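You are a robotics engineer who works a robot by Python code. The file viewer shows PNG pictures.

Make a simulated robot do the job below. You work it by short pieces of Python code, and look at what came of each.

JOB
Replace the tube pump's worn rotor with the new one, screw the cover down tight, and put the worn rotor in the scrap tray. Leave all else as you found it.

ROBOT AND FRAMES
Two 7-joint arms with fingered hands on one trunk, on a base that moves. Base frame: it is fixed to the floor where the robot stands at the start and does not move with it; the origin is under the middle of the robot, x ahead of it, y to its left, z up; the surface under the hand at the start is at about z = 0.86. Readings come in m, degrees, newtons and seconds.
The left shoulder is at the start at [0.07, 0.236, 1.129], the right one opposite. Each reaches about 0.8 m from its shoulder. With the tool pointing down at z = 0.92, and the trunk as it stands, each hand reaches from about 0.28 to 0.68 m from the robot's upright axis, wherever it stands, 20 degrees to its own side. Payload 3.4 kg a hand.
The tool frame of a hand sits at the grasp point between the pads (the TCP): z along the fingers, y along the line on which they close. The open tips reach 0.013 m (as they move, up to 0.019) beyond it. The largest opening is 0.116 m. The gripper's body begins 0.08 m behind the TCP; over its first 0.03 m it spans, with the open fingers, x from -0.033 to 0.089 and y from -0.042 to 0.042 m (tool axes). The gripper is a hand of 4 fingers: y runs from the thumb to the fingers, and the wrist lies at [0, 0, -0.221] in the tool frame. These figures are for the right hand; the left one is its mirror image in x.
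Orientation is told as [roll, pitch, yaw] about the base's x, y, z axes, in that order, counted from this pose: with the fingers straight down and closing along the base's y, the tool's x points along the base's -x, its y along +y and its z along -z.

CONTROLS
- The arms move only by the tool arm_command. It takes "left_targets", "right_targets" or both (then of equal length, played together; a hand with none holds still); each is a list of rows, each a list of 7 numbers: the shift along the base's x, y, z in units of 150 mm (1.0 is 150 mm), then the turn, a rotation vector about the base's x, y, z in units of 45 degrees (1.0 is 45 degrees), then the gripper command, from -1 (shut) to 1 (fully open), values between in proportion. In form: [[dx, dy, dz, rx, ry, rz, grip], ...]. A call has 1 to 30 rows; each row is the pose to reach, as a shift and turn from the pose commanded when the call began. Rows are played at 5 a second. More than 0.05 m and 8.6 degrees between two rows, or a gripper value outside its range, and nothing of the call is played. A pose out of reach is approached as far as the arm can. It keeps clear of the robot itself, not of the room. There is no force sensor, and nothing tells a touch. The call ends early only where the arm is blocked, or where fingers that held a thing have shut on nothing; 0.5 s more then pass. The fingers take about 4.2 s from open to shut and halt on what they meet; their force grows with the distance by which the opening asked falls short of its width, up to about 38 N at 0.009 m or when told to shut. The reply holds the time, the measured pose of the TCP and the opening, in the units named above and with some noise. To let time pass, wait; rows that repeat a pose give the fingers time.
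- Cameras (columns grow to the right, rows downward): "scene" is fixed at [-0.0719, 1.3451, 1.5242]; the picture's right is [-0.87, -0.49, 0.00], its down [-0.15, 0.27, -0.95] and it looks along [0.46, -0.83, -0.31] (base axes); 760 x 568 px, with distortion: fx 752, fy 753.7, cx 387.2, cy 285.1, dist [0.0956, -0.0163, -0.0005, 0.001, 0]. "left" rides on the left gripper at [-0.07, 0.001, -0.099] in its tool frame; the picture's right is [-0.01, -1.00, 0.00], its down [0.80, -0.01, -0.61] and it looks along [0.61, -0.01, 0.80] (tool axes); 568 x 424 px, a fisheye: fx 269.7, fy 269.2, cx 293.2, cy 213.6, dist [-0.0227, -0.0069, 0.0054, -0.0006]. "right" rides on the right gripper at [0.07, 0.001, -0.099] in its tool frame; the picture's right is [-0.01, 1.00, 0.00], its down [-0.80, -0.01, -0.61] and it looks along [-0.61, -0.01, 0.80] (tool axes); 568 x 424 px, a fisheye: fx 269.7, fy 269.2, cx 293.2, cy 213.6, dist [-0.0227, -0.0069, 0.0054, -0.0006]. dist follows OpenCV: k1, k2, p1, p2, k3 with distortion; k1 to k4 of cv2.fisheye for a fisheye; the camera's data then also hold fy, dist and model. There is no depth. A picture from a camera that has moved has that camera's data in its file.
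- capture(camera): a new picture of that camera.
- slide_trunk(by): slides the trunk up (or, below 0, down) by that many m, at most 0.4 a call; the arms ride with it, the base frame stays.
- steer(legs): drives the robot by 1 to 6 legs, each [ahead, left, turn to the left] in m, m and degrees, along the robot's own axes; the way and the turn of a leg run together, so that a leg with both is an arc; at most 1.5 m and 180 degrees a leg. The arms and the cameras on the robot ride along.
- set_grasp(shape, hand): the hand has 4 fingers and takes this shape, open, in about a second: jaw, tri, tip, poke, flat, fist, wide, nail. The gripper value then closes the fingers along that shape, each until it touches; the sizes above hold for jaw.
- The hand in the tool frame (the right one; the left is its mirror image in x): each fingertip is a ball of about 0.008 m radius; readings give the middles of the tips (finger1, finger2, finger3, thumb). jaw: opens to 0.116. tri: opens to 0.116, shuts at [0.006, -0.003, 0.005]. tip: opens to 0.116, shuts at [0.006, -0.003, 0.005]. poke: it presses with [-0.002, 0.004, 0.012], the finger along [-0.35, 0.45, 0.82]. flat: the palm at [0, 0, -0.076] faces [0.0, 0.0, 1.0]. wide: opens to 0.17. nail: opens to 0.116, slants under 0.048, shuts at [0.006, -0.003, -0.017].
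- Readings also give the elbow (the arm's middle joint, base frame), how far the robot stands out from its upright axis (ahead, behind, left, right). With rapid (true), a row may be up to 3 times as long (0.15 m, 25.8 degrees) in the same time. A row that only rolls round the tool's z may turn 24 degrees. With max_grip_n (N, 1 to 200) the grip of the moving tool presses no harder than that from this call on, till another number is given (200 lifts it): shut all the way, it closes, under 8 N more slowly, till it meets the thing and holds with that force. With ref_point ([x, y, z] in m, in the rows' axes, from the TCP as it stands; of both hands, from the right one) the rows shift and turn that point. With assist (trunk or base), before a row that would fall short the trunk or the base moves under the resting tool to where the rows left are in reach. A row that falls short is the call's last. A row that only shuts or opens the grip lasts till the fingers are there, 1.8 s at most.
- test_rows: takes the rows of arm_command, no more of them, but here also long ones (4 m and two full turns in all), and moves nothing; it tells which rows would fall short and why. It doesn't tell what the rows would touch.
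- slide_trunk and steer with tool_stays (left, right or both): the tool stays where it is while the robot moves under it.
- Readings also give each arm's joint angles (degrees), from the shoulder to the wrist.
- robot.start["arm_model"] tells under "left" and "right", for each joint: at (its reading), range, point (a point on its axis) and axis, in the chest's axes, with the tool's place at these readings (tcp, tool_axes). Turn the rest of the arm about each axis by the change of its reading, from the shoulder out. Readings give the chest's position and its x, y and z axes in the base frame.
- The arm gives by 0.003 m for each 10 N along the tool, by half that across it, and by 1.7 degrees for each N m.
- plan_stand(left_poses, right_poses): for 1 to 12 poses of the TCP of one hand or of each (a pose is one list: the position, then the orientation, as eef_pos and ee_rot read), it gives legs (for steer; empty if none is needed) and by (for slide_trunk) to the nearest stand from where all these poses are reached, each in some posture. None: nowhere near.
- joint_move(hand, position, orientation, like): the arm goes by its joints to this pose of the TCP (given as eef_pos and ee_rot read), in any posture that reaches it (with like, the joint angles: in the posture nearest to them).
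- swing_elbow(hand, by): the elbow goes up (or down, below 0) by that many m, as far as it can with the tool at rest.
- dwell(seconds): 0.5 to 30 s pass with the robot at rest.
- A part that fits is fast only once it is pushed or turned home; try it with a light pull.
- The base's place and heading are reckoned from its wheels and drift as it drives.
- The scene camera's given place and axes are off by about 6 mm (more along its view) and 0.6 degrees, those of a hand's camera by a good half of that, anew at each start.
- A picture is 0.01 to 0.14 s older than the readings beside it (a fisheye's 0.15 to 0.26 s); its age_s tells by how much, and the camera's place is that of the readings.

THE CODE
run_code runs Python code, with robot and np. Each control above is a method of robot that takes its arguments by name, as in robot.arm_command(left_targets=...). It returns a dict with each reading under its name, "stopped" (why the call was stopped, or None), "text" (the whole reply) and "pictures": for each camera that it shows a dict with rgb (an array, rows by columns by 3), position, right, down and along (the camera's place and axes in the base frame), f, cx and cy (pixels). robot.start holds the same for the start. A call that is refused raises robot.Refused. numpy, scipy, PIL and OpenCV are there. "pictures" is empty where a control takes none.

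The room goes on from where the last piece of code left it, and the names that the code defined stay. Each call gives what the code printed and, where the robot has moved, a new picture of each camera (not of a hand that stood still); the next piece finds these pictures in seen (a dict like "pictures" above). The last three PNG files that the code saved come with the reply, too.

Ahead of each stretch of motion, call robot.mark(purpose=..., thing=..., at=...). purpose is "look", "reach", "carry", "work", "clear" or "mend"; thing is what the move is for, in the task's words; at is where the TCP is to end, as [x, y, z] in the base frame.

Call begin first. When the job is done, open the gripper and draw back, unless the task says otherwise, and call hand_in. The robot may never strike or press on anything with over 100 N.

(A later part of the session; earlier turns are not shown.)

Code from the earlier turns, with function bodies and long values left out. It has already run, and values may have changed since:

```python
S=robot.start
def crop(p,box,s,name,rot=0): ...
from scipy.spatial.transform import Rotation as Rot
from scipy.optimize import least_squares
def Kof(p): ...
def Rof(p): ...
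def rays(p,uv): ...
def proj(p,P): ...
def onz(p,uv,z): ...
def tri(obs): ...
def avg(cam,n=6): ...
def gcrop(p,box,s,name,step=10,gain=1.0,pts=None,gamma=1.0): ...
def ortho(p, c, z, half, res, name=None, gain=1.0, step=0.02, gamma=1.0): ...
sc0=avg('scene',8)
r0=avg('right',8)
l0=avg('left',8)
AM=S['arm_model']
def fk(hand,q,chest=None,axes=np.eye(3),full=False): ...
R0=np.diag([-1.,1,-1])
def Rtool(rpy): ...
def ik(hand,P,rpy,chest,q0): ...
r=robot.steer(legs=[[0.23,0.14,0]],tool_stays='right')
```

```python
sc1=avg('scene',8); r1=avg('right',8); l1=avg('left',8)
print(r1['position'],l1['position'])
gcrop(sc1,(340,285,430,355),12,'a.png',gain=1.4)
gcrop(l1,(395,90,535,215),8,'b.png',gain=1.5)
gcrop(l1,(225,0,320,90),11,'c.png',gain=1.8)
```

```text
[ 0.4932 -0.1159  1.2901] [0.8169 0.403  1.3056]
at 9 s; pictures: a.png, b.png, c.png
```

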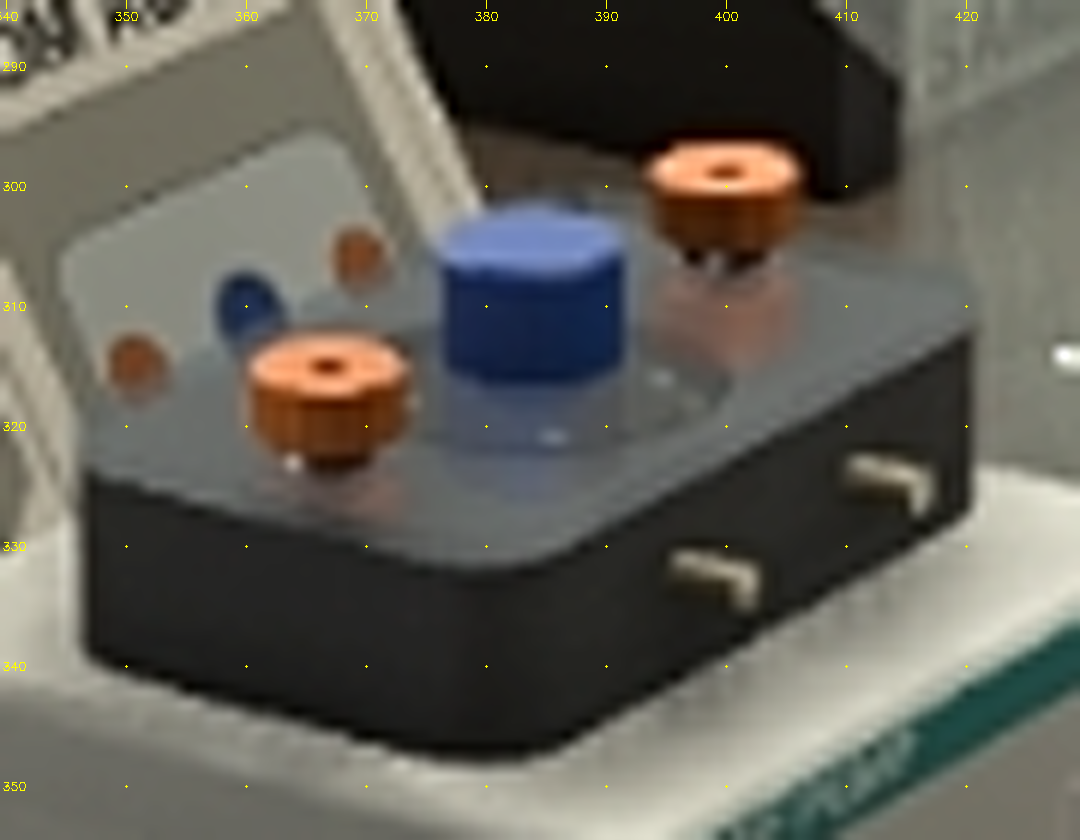

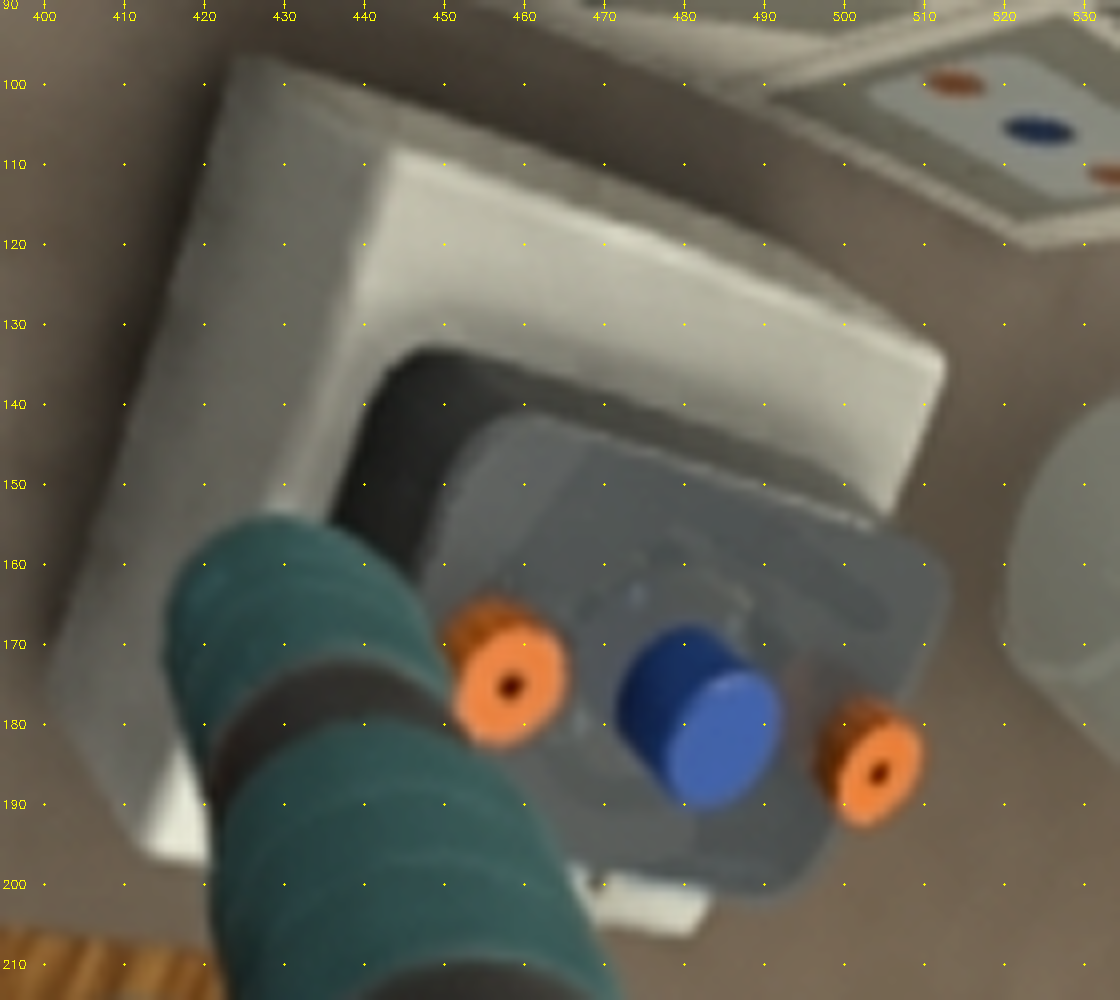

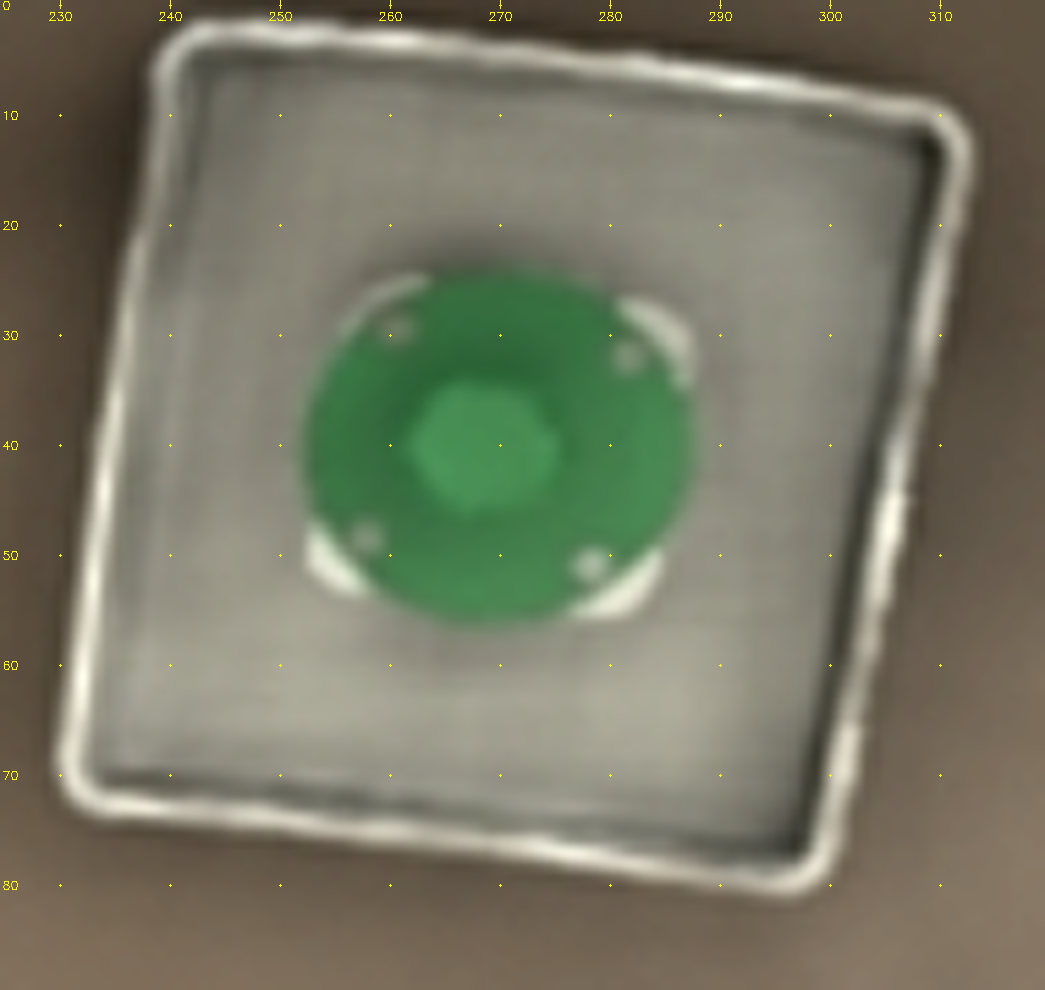

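```python
def dark_c(p,uv,r=3):
    u,v=int(round(uv[0])),int(round(uv[1]))
    for it in range(3):
        a=p['rgb'][v-r:v+r+1,u-r:u+r+1,0].astype(float); w=np.clip((a.max()+a.min())/2+0.15*(a.max()-a.min())-a,0,None); yy,xx=np.mgrid[-r:r+1,-r:r+1]
        c=np.array([u+(w*xx).sum()/w.sum(),v+(w*yy).sum()/w.sum()]); u,v=int(round(c[0])),int(round(c[1]))
    return c
a=dark_c(r1,(471.7,179.3));b=dark_c(r1,(408.5,168));c=dark_c(l1,(458.4,175.2));d=dark_c(l1,(504.3,186.2),2)
print(a,b,c,d)
print('nutL',tri([(r1,a),(l1,c)]));print('nutR',tri([(r1,b),(l1,d)]))
print('rotor',tri([(r1,(513,220.5)),(l1,(268.5,40))]))
robot.mark(purpose="reach",thing="right thumb nut of the cover",at=[0.64,0.028,0.995])
r=robot.set_grasp(shape='tri',hand='right'); print(r['text'])
```

```text
[471.8258 178.8719] [408.3546 167.773 ] [458.3735 175.325 ] [504.4877 186.2164]
nutL (array([0.6553, 0.1503, 0.9936]), [0.0022, 0.0022])
nutR (array([0.6431, 0.0348, 0.9943]), [0.0019, 0.0019])
rotor (array([0.8187, 0.437 , 0.8978]), [0.0023, 0.0023])
time_s: 9.6
left_eef_pos: [0.7459, 0.4018, 1.2068]
left_ee_rot: [0.0, 0.2, 0.0]
left_gripper_width: 0.1159
left_shape: jaw
left_fingertips: [[-0.0187, 0.0658, 0.0047], [0.0191, 0.0664, 0.0051], [0.0194, -0.0663, 0.0051], [-0.0189, -0.0659, 0.0052]]
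left_joint angles: [101.4, 44.7, -73.7, 82.2, -84.7, 115.0, -50.1]
left_elbow: [0.5155, 0.5535, 1.3009]
right_eef_pos: [0.5625, -0.1187, 1.191]
right_ee_rot: [0.0, 0.1, -0.1]
right_gripper_width: 0.1159
right_shape: tri
right_fingertips: [[0.0191, 0.0663, 0.0048], [-0.0185, 0.0657, 0.0049], [-0.019, -0.0664, 0.0045], [0.0193, -0.0652, 0.0058]]
right_joint angles: [126.9, 74.7, -94.0, 128.7, 118.2, -108.0, -31.8]
right_elbow: [0.3877, -0.3472, 1.3075]
trunk travel left (down, up): [-0.755, 0.185]
robot x, y, heading: [0.2375, 0.1457, -0.4]
stands out: [0.605, 0.263, 0.48, 0.557]
chest position: [0.2407, 0.1463, 1.2486]
chest axes: [[1.0, -0.0017, -0.0025], [0.0017, 1.0, 0.0002], [0.0025, -0.0002, 1.0]]
at 10 s; pictures: scene
```

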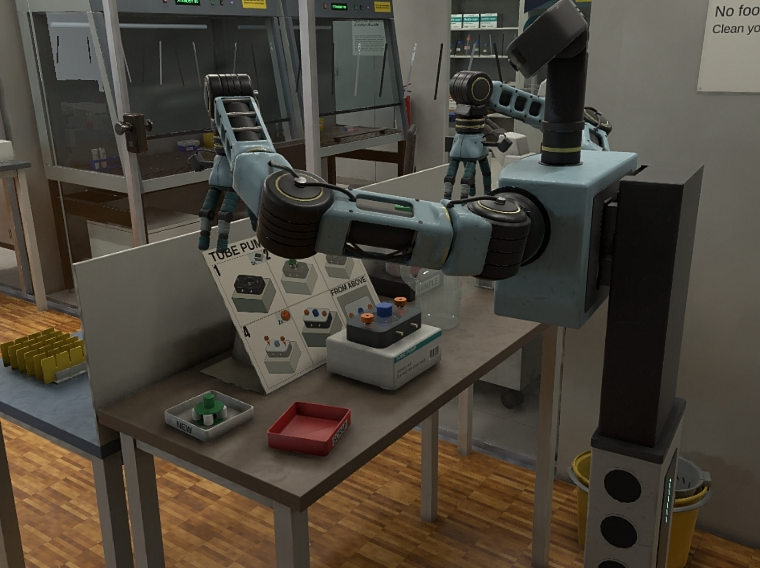

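```python
def read(n=4):
    rs=[robot.capture(camera='scene') for i in range(n)]
    return rs
print(read(1)[0].keys())
CMD={'right':dict(p=np.array([0.5624,-0.1187,1.1909]),rpy=np.array([0,0.1,-0.1]),w=0.116),
     'left':dict(p=np.array([0.7457,0.4018,1.2069]),rpy=np.array([0,0.2,0.0]),w=0.116)}
LOG=[]
def g_of(w): return float(np.clip(2*w/0.116-1,-1,1))
def mkrows(hand,wps):
    # wps: list of dict(p,yaw|rpy,w,n)
    c=CMD[hand]; Rb=Rot.from_euler('xyz',c['rpy'],degrees=True)
    cur=dict(p=c['p'].copy(),rpy=c['rpy'].copy(),w=c['w']); rows=[]
    for w in wps:
        p=np.array(w.get('p',cur['p']),float)+np.array(w.get('d',[0,0,0]))
        rpy=np.array(w['rpy'],float) if 'rpy' in w else (np.array([0,0,w['yaw']],float) if 'yaw' in w else cur['rpy'].copy())
        ww=w.get('w',cur['w']); L=np.linalg.norm(p-cur['p']); A=np.linalg.norm(rpy-cur['rpy'])
        n=w.get('n',max(1,int(np.ceil(max(L/w.get('v',0.03),A/w.get('a',8.3))-1e-6))))
        for i in range(1,n+1):
            s=i/n; P=cur['p']+(p-cur['p'])*s; E=cur['rpy']+(rpy-cur['rpy'])*s
            rv=(Rot.from_euler('xyz',E,degrees=True)*Rb.inv()).as_rotvec(degrees=True)
            rows.append([*map(float,(P-c['p'])/0.15),*map(float,rv/45),g_of(ww)])
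        cur=dict(p=p,rpy=rpy,w=ww)
    return rows,cur
def show(r,hand):
    print('t',r['time_s'],'stop',r['stopped'],'| pos',r[hand+'_eef_pos'],'err mm',((np.array(r[hand+'_eef_pos'])-CMD[hand]['p'])*1000).round(1),'rot',r[hand+'_ee_rot'],'w',r[hand+'_gripper_width'],'q',r[hand+'_joint angles'])
    known=('time_s','left_','right_','trunk travel','robot x','stands out','chest ')
    for l in r['text'].split('\n'):
        if not l.startswith(known): print('   >>',l)
def go(hand,*wps,tips=False,**kw):
    rows,end=mkrows(hand,wps)
    r=robot.arm_command(**{hand+'_targets':rows},**kw); CMD[hand]=end; LOG.append((hand,end,r)); show(r,hand)
    if tips: print('   tips',r[hand+'_fingertips'])
    return r
def test(hand,*wps):
    rows,end=mkrows(hand,wps); print(len(rows),robot.test_rows(**{hand+'_targets':rows})['text'])
wp=[dict(p=[0.642,0.034,1.06],yaw=-175,w=0.046)]
test('right',*wp)
```

```text
dict_keys(['stopped', 'text', 'taken', 'pictures'])
22 every row is in reach
right fingertips at the last pose, as now bent (base frame): [[0.665, -0.029, 1.055], [0.627, -0.033, 1.056], [0.616, 0.099, 1.056], [0.653, 0.102, 1.056]]
at 10 s; pictures: scene
```

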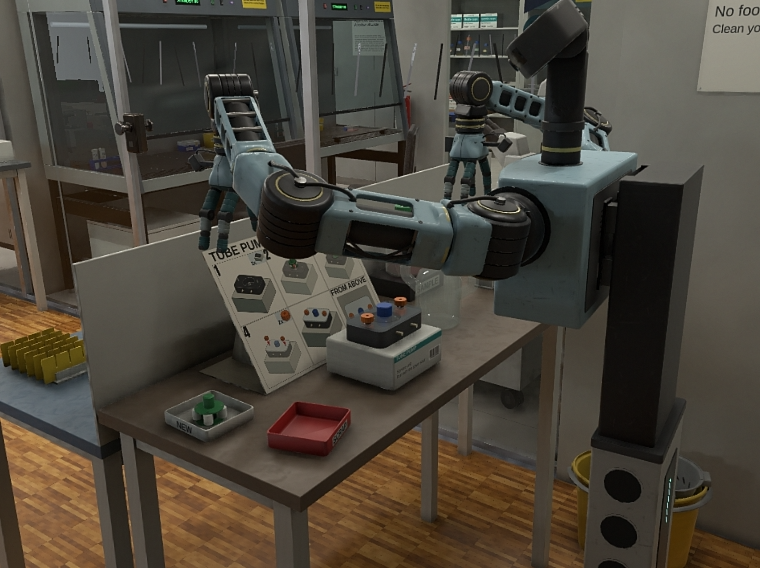

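```python
robot.mark(purpose="reach",thing="right thumb nut of the cover",at=[0.643,0.035,0.993])
r=go('right',dict(p=[0.62,-0.005,1.115],yaw=-99,w=0.046),tips=True); r2=avg('right',6); r2['r']=r
r=go('right',dict(p=[0.642,0.034,1.05],yaw=-173,w=0.046),tips=True); r3=avg('right',6); r3['r']=r
gcrop(r2,(0,0,568,424),2,'a.png',50,1.4); gcrop(r3,(0,0,568,424),2,'b.png',50,1.4)
```

```text
t 12.8 stop None | pos [0.6194, -0.0049, 1.1133] err mm [-0.6  0.1 -1.7] rot [-0.1, -0.1, -99.1] w 0.0464 q [121.6, 48.8, -106.8, 121.5, 111.2, -86.2, 78.0]
   >> right joints allow a turn about the tool's z of: [110.0, -250.0]
   tips [[0.0188, 0.0309, 0.0054], [-0.02, 0.0319, 0.0053], [-0.0188, -0.0299, 0.0043], [0.0182, -0.031, 0.0043]]
t 15.8 stop None | pos [0.6399, 0.0335, 1.0484] err mm [-2.1 -0.5 -1.6] rot [0.0, -0.5, -173.0] w 0.0462 q [118.9, 37.3, -116.4, 116.3, 107.7, -73.6, 154.0]
   >> right joints allow a turn about the tool's z of: [20.0, -330.0]
   tips [[0.0188, 0.0309, 0.0054], [-0.02, 0.0319, 0.0053], [-0.0188, -0.0299, 0.0043], [0.0182, -0.031, 0.0043]]
at 16 s; pictures: scene, right, a.png, b.png
```

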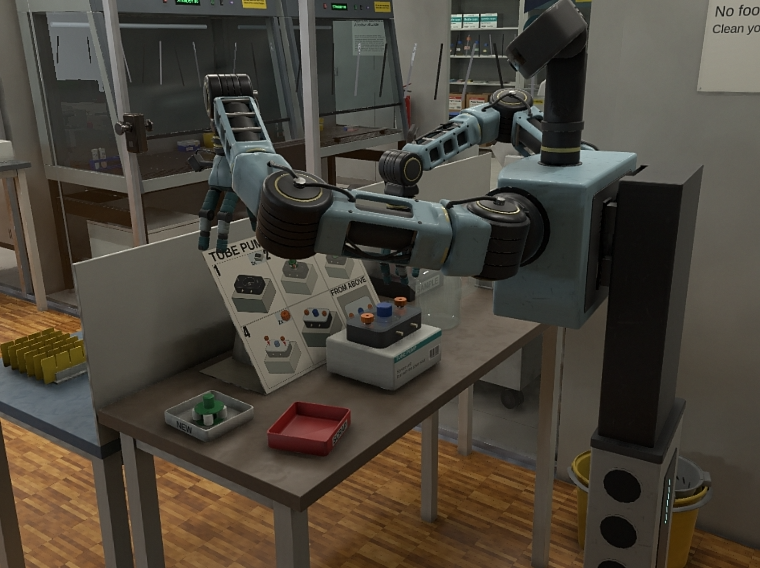

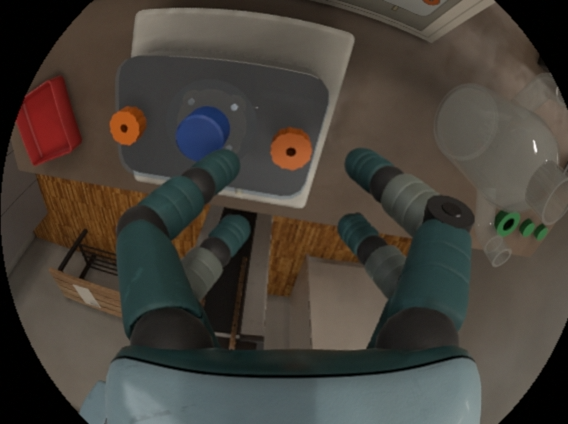

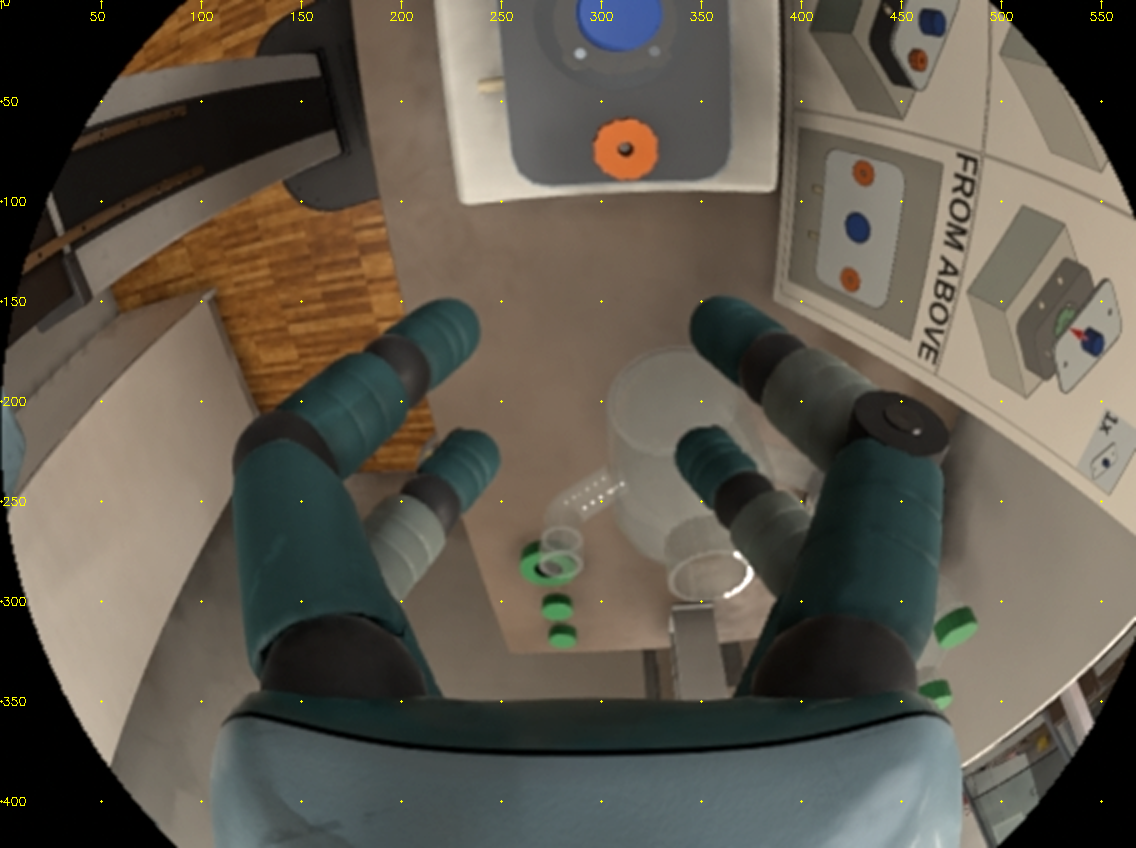

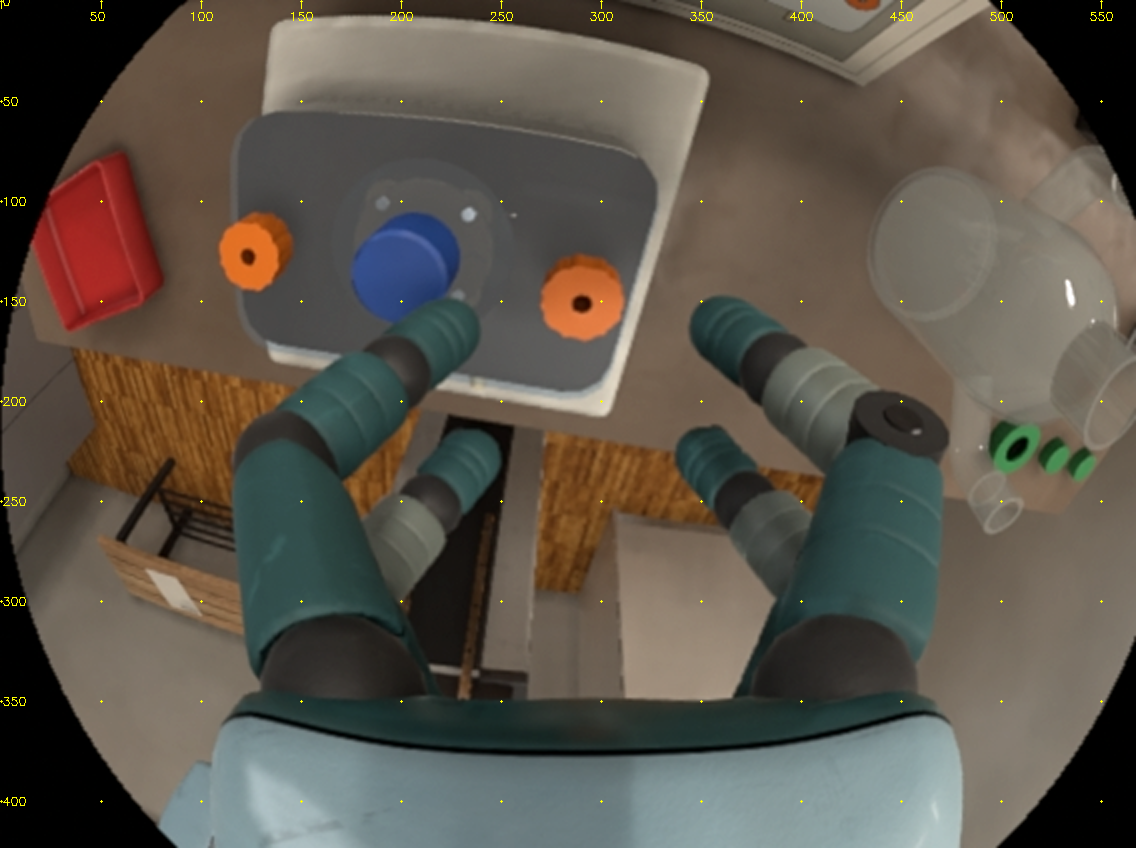

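```python
gcrop(r2,(285,48,340,100),18,'a.png',10,1.2); gcrop(r3,(260,118,322,180),16,'b.png',10,1.2); gcrop(r3,(100,70,270,175),7,'c.png',10,2.0)
```

```text
at 16 s; pictures: a.png, b.png, c.png
```

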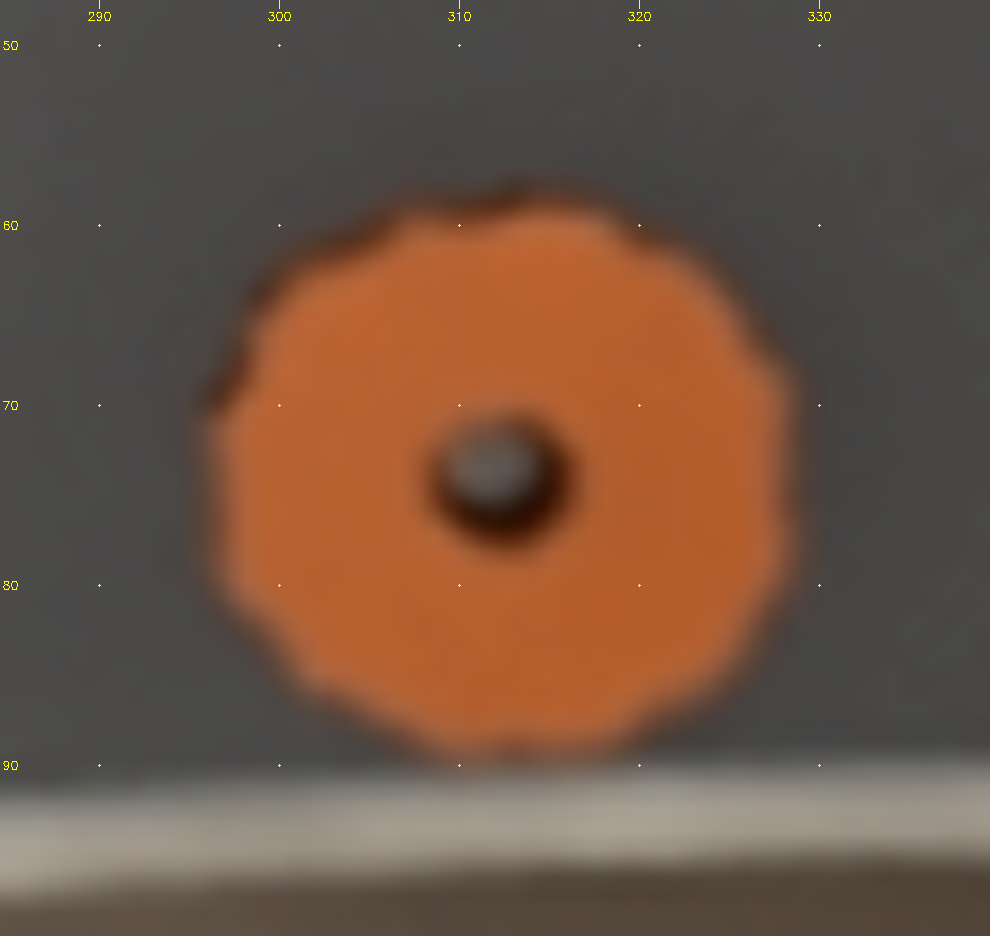

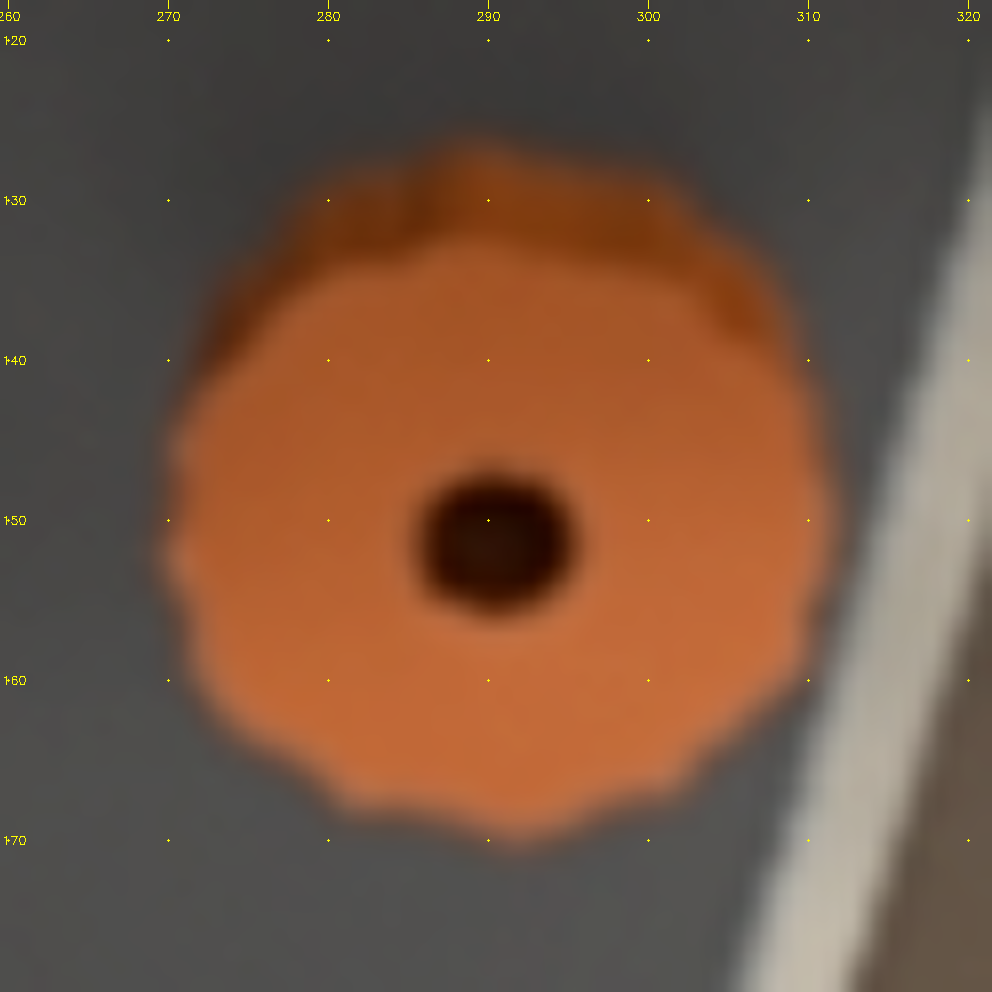

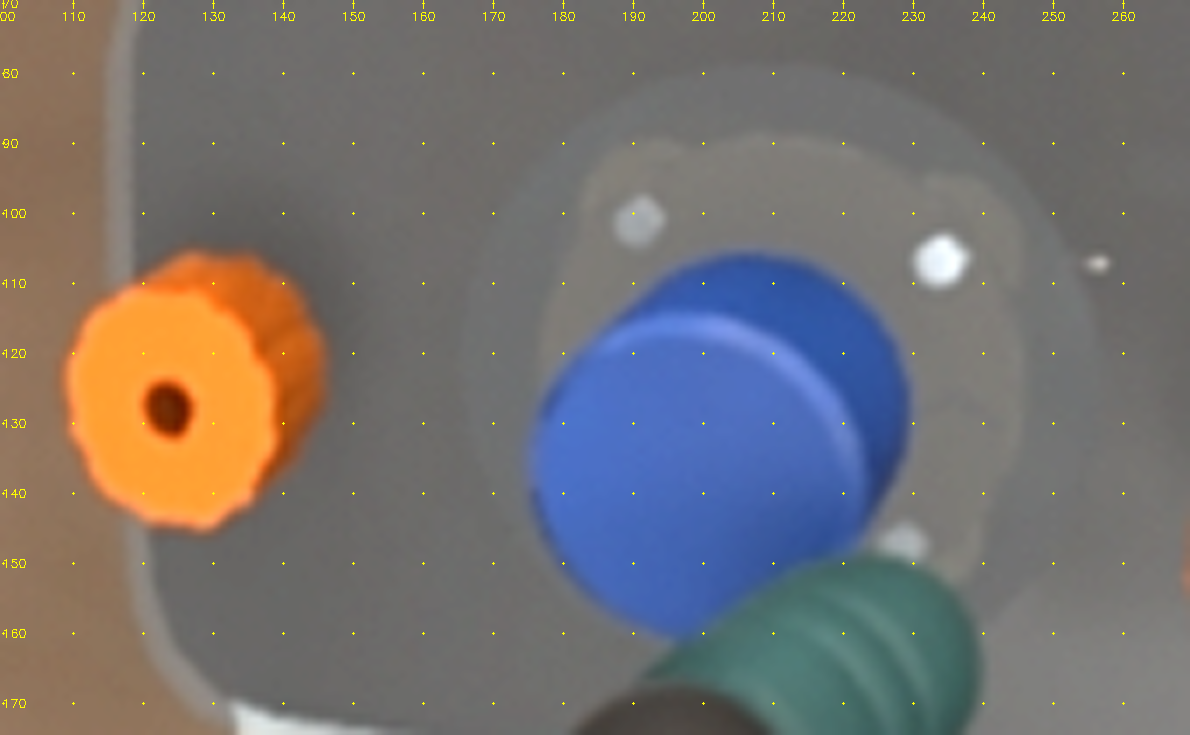

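```python
print('nutR',tri([(r1,(408.35,167.77)),(r2,(312.3,74.2)),(r3,(290.5,151.5))]),tri([(r2,(312.3,74.2)),(r3,(290.5,151.5))]))
print('nutL',tri([(r1,(471.83,178.87)),(r3,(123.6,127.9))]))
for z in (0.993,0.997):
    a=onz(r3,[(269.8,151.5),(311.6,151)],z); b=onz(r2,[(296.6,72),(328.5,77)],z); h=onz(r3,[(285.6,151.5),(295.5,151.5)],z)
    print(z,np.linalg.norm(a[0]-a[1]),np.linalg.norm(b[0]-b[1]),np.linalg.norm(h[0]-h[1]))
# nominal mount
def toolpose(r,hand): return np.array(r[hand+'_eef_pos']),Rtool(r[hand+'_ee_rot'])
for p in (r2,r3):
    P,T=toolpose(p['r'],'right'); print(T.T@(p['position']-P)); print((T.T@Rof(p)).T)
    q=p['r']['pictures']['right']; print(T.T@(q['position']-P),q['position'],p['position'])
P,T=toolpose(S,'right'); q=S['pictures']['right']; print(T.T@(q['position']-P),(T.T@Rof(q)).T)
P,T=toolpose(S,'left'); q=S['pictures']['left']; print(T.T@(q['position']-P),(T.T@Rof(q)).T)
for i in range(4):
    c=robot.capture(camera='right'); print(c['pictures']['right']['position'],c['pictures']['right']['along'],c['text'],c['taken'])
def sphere_outline(p,C,rad,n=40):
    d=C-p['position']; L=np.linalg.norm(d); d/=L; a=np.cross(d,[1,0,0.3]); a/=np.linalg.norm(a); b=np.cross(d,a); th=np.linspace(0,2*np.pi,n,endpoint=False)
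    return proj(p,C+rad/np.sqrt(1-(rad/L)**2)*(np.outer(np.cos(th),a)+np.outer(np.sin(th),b)))
P,T=toolpose(r2['r'],'right')
pts=np.vstack([sphere_outline(r2,P+T@np.array(t),0.008) for t in r2['r']['right_fingertips']])
gcrop(r2,(180,130,400,280),6,'a.png',10,1.8,pts=pts)
```

```text
nutR (array([0.6427, 0.0342, 0.9969]), [0.0018, 0.0002, 0.0018]) (array([0.6425, 0.0352, 0.999 ]), [0.0008, 0.0008])
nutL (array([0.6547, 0.1469, 0.9985]), [0.0016, 0.0016])
0.993 0.026321874746832827 0.0258214756850051 0.00622545359418534
0.997 0.02564478472119082 0.025353483375353866 0.00606531330880437
[ 0.0713  0.0014 -0.1005]
[[-0.0091  1.     -0.0034]
 [-0.7936 -0.0093 -0.6084]
 [-0.6084 -0.0028  0.7936]]
Traceback (most recent call last):
  File "code11", line 11, in <module>
    q=p['r']['pictures']['right']; print(T.T@(q['position']-P),q['position'],p['position'])
      ~~~~~~~~~~~~~~~~~~^^^^^^^^^
KeyError: 'right'
at 16 s; pictures: none, as the robot has not moved
```

```python
MT={}
for h in ('right','left'):
    P,T=toolpose(S,h); q=S['pictures'][h]; print(T.T@(q['position']-P),(T.T@Rof(q)).T)
for i in range(5):
    c=robot.capture(camera='right'); print(c['pictures']['right']['position'],c['pictures']['right']['along'],c['text'],c['taken'])
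def sphere_outline(p,C,rad,n=40):
    d=C-p['position']; L=np.linalg.norm(d); d/=L; a=np.cross(d,[1,0,0.3]); a/=np.linalg.norm(a); b=np.cross(d,a); th=np.linspace(0,2*np.pi,n,endpoint=False)
    return proj(p,C+rad/np.sqrt(1-(rad/L)**2)*(np.outer(np.cos(th),a)+np.outer(np.sin(th),b)))
for p in (r2,r3):
    P,T=toolpose(p['r'],'right'); print(T.T@(p['position']-P)); print((T.T@Rof(p)).T)
P,T=toolpose(r2['r'],'right')
pts=np.vstack([sphere_outline(r2,P+T@np.array(t),0.008) for t in r2['r']['right_fingertips']])
gcrop(r2,(180,130,400,280),6,'a.png',10,1.8,pts=pts)
```

```text
[ 0.0701  0.0013 -0.0987] [[-0.0085  1.      0.0011]
 [-0.7953 -0.0061 -0.6062]
 [-0.6061 -0.0061  0.7953]]
[-0.0687  0.0009 -0.1   ] [[-0.0078 -1.     -0.0005]
 [ 0.7972 -0.006  -0.6036]
 [ 0.6036 -0.0051  0.7973]]
[0.7106 0.042  1.1485] [-0.6079 -0.0694 -0.791 ] taken 
[0.7106 0.042  1.1485] [-0.6079 -0.0694 -0.791 ] taken 
[0.7106 0.042  1.1485] [-0.6079 -0.0694 -0.791 ] taken 
[0.7106 0.042  1.1485] [-0.6079 -0.0694 -0.791 ] taken 
[0.7106 0.042  1.1485] [-0.6079 -0.0694 -0.791 ] taken 
[ 0.0713  0.0014 -0.1005]
[[-0.0091  1.     -0.0034]
 [-0.7936 -0.0093 -0.6084]
 [-0.6084 -0.0028  0.7936]]
[ 0.0703  0.0002 -0.1007]
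[[-0.0084  1.      0.0001]
 [-0.7963 -0.0066 -0.6049]
 [-0.6049 -0.0052  0.7963]]
at 16 s; pictures: a.png
```

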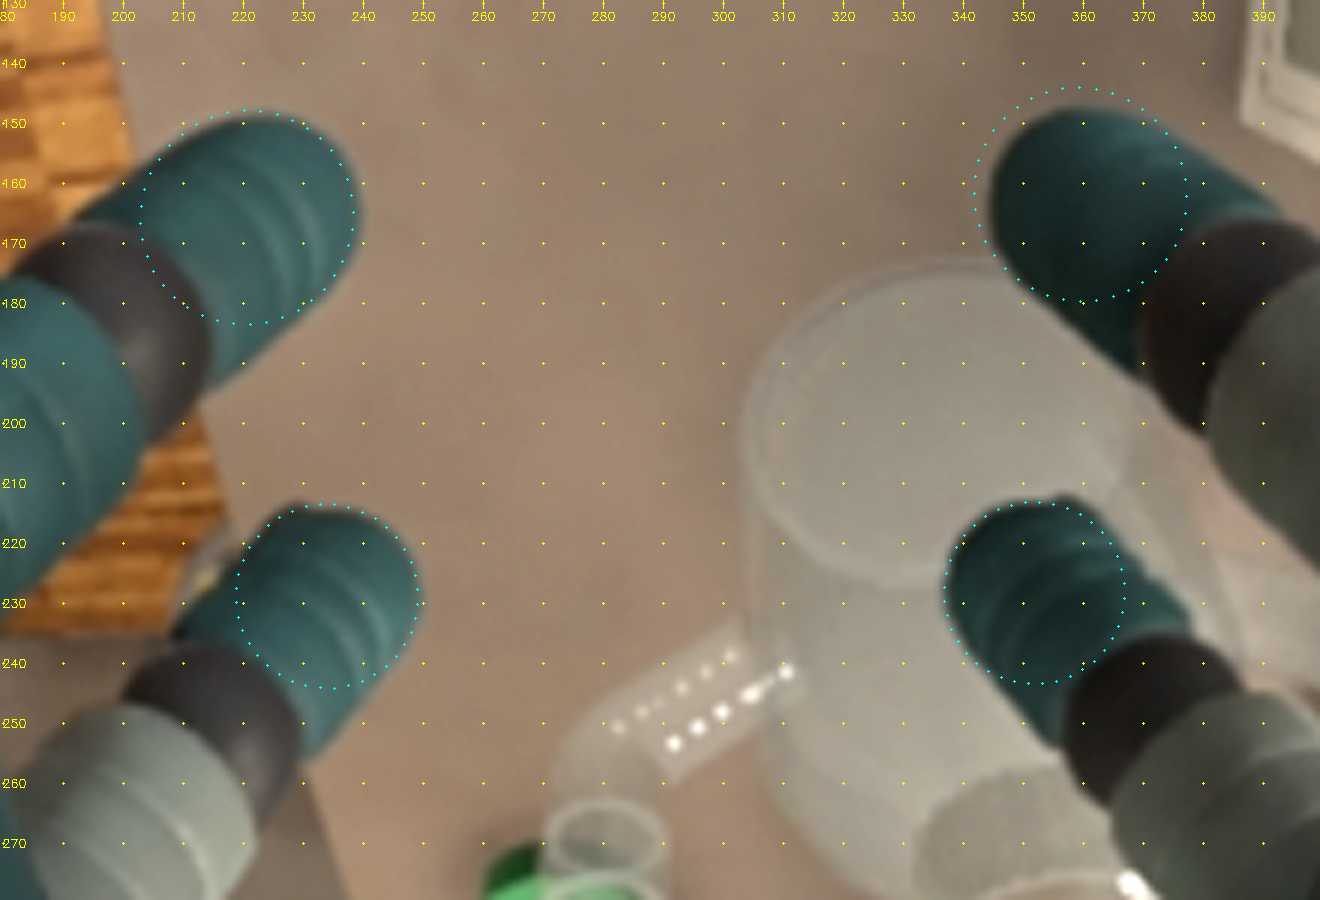

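```python
from scipy.ndimage import map_coordinates, gaussian_filter1d
def orth(M): u,s,vt=np.linalg.svd(np.array(M,float)); return u@vt
NOM={'right':(np.array([0.0701,0.0012,-0.099]),orth(np.array([[-0.0085,1,0.0005],[-0.7958,-0.0064,-0.6055],[-0.6055,-0.0056,0.7958]]).T)),
     'left':(np.array([-0.0698,0.001,-0.0993]),orth(np.array([[-0.008,-1,-0.0005],[0.7961,-0.0062,-0.6052],[0.6052,-0.0053,0.7961]]).T))}
def toolcam(hand,x=np.zeros(6),rgb=None):
    t,R=NOM[hand]; R=Rot.from_rotvec(x[3:6]).as_matrix()@R
    p=dict(S['pictures'][hand]); p.update(position=t+x[:3],right=R[:,0],down=R[:,1],along=R[:,2])
    if rgb is not None: p['rgb']=rgb
    return p
def edge_along(img,c,d,r0,r1,mode='abs'):
    s=np.arange(r0,r1,0.1); xy=c+np.outer(s,d)
    if img.ndim==2: img=img[...,None]
    v=np.stack([map_coordinates(img[...,k].astype(float),[xy[:,1],xy[:,0]],order=1,mode='nearest') for k in range(img.shape[2])],1)
    g=gaussian_filter1d(v,7,axis=0,order=1)*10
    g=np.linalg.norm(g,axis=1) if mode=='abs' else (g.sum(1)*(1 if mode=='up' else -1))
    i=np.argmax(g); return xy[i],g[i]
def tip_edges(hand,pic,w):
    cam=toolcam(hand); out=[]
    for sx in (1,-1):
        for sy in (1,-1):
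            C=np.array([0.019*sx,sy*(w/2+0.008),0.005]); c=proj(cam,C)[0]
            back=proj(cam,C+np.array([0,sy*(0.004 if w<0.08 else 0.0),-0.01]))[0]-c; back/=np.linalg.norm(back)
            for e in sphere_outline(cam,C,0.008,48):
                d=e-c; R_=np.linalg.norm(d); d/=R_
                if d@back<-0.15:
                    xy,g=edge_along(pic['rgb'],c,d,R_-4,R_+4)
                    if g>10: out.append((C,xy))
    return out
MX={}
for hand,pics in (('right',[(r0,0.116),(r1,0.116),(r2,0.046),(r3,0.046)]),('left',[(l0,0.116),(l1,0.116)])):
    E=sum([tip_edges(hand,p,w) for p,w in pics],[]); Cs=np.array([e[0] for e in E]); UV=np.array([e[1] for e in E])
    def f(x):
        cam=toolcam(hand,x); d=rays(cam,UV); v=Cs-cam['position']
        return np.r_[(np.linalg.norm(np.cross(v,d),axis=1)-x[6])/0.0008,x[:3]/0.0025,x[3:6]/np.radians(0.25)]
    s=least_squares(f,np.r_[np.zeros(6),0.008],loss='soft_l1',x_scale=1e-3); MX[hand]=s.x[:6]
    print(hand,len(E),s.x[:3]*1000,np.degrees(s.x[3:6]),s.x[6],np.std(s.fun[:-6])*0.8)
    p,w=pics[-1] if hand=='left' else pics[2]; cam=toolcam(hand,s.x,p['rgb'])
    pts=np.vstack([sphere_outline(cam,np.array([0.019*sx,sy*(w/2+0.008),0.005]),s.x[6]) for sx in(1,-1) for sy in (1,-1)])
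    gcrop(cam,(120,135,470,260),4,hand+'.png',20,1.8,pts=pts)
```

```text
right 318 [ 5.038  -0.2656  0.2977] [-0.0471 -1.8016 -0.0239] 0.008004774688443787 0.46345793587700146
left 162 [-2.3368 -0.8622  0.8449] [-0.1234  0.6417 -0.1578] 0.008180789849227064 0.47368262403585587
at 16 s; pictures: right.png, left.png
```

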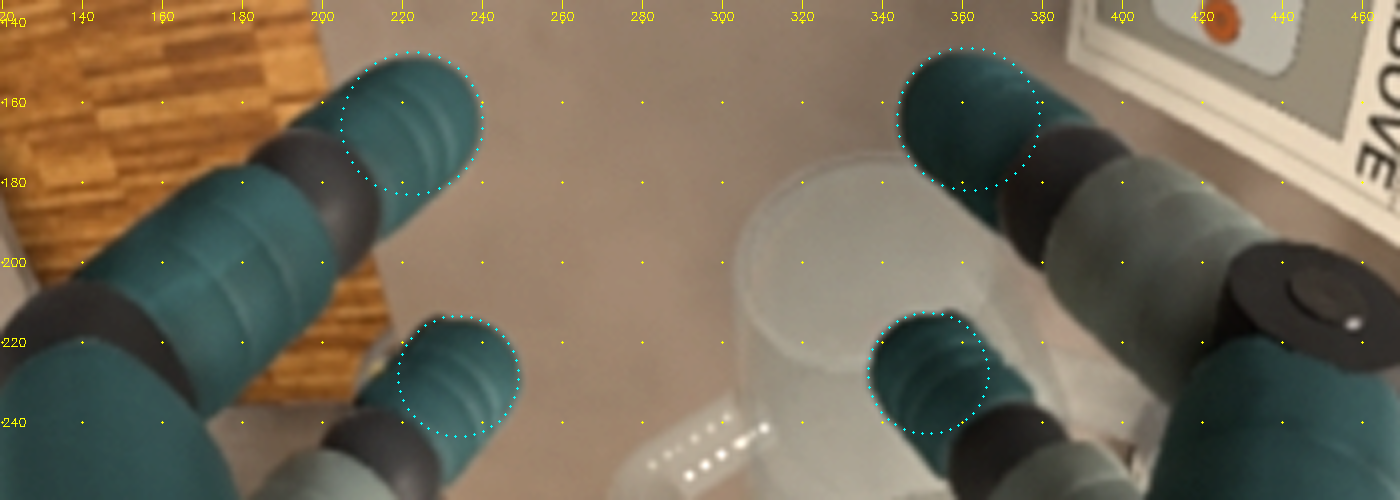

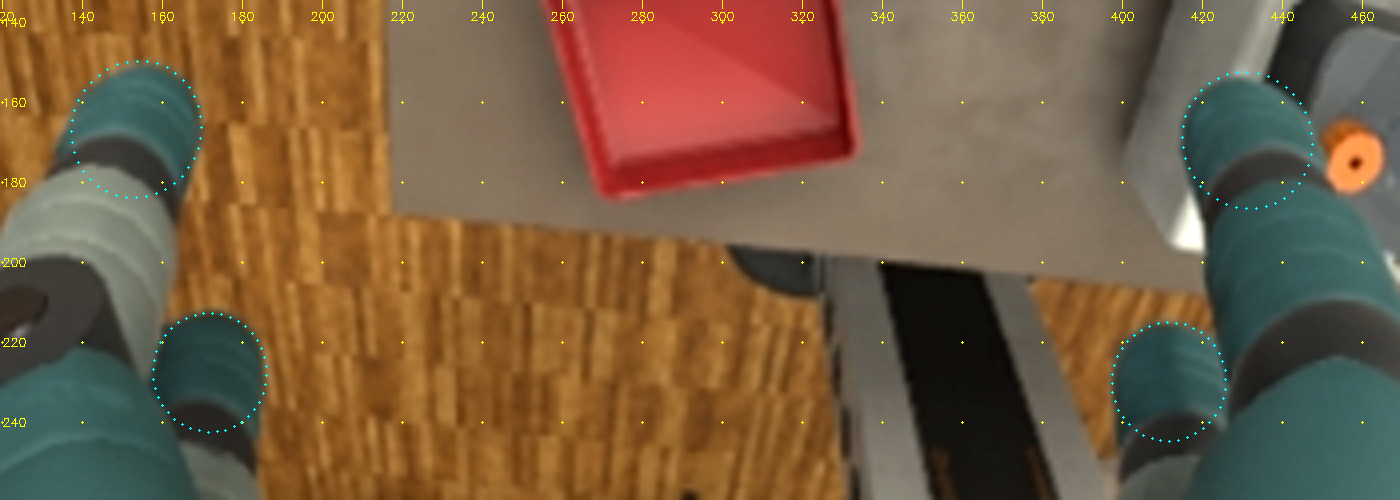

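```python
PX={'right':0.019,'left':-0.019}
def tcp_for(hand,G,yaw,px=None):
    # TCP so that the middle between the near pair of tips is at G
    T=Rtool([0,0,yaw]); return np.array(G,float)-T@np.array([PX[hand] if px is None else px,0,0.005])
def pinch_of(hand,c=None):
    c=c or CMD[hand]; return c['p']+Rtool(c['rpy'])@np.array([PX[hand],0,0.005])
def tool_from_pic(hand,p):
    t,R=NOM[hand]; T=Rof(p)@R.T; return p['position']-T@t,T
V={}
def snap(name,hand,n=6):
    p=avg(hand,n); p['hand']=hand; p['cmd']={k:np.copy(v) for k,v in CMD[hand].items()}; V[name]=p
    P,T=tool_from_pic(hand,p); print(name,'tool',P,'err mm',((P-CMD[hand]['p'])*1000).round(1),'rpy',Rot.from_matrix(T@R0.T).as_euler('xyz',degrees=True).round(2)); return p
for n_,p in dict(r1=r1,r2=r2,r3=r3).items(): p['hand']='right'; V[n_]=p
l1['hand']='left'; V['l1']=l1
tg=tcp_for('right',[0.6435,0.0350,1.022],-184)
robot.mark(purpose="reach",thing="right thumb nut of the cover",at=[float(tg[0]),float(tg[1]),0.997])
r=go('right',dict(p=tg,yaw=-184,w=0.040,n=3),tips=True); p=snap('r4','right')
gcrop(p,(60,50,380,290),4,'a.png',20,1.5)
```

```text
t 16.9 stop None | pos [0.6221, 0.0352, 1.0276] err mm [-2.4 -1.1  0.6] rot [-0.1, -0.2, 176.2] w 0.0393 q [119.5, 36.8, -120.1, 120.7, 105.2, -69.0, 168.7]
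   >> right joints allow a turn about the tool's z of: [20.0, -340.0]
   tips [[0.019, 0.0272, 0.0039], [-0.0196, 0.0285, 0.0043], [-0.0191, -0.027, 0.0048], [0.0194, -0.0282, 0.0055]]
r4 tool [0.6224 0.0355 1.0282] err mm [-2.2 -0.8  1.2] rpy [  0.01  -0.23 176.04]
at 17 s; pictures: scene, right, a.png
```

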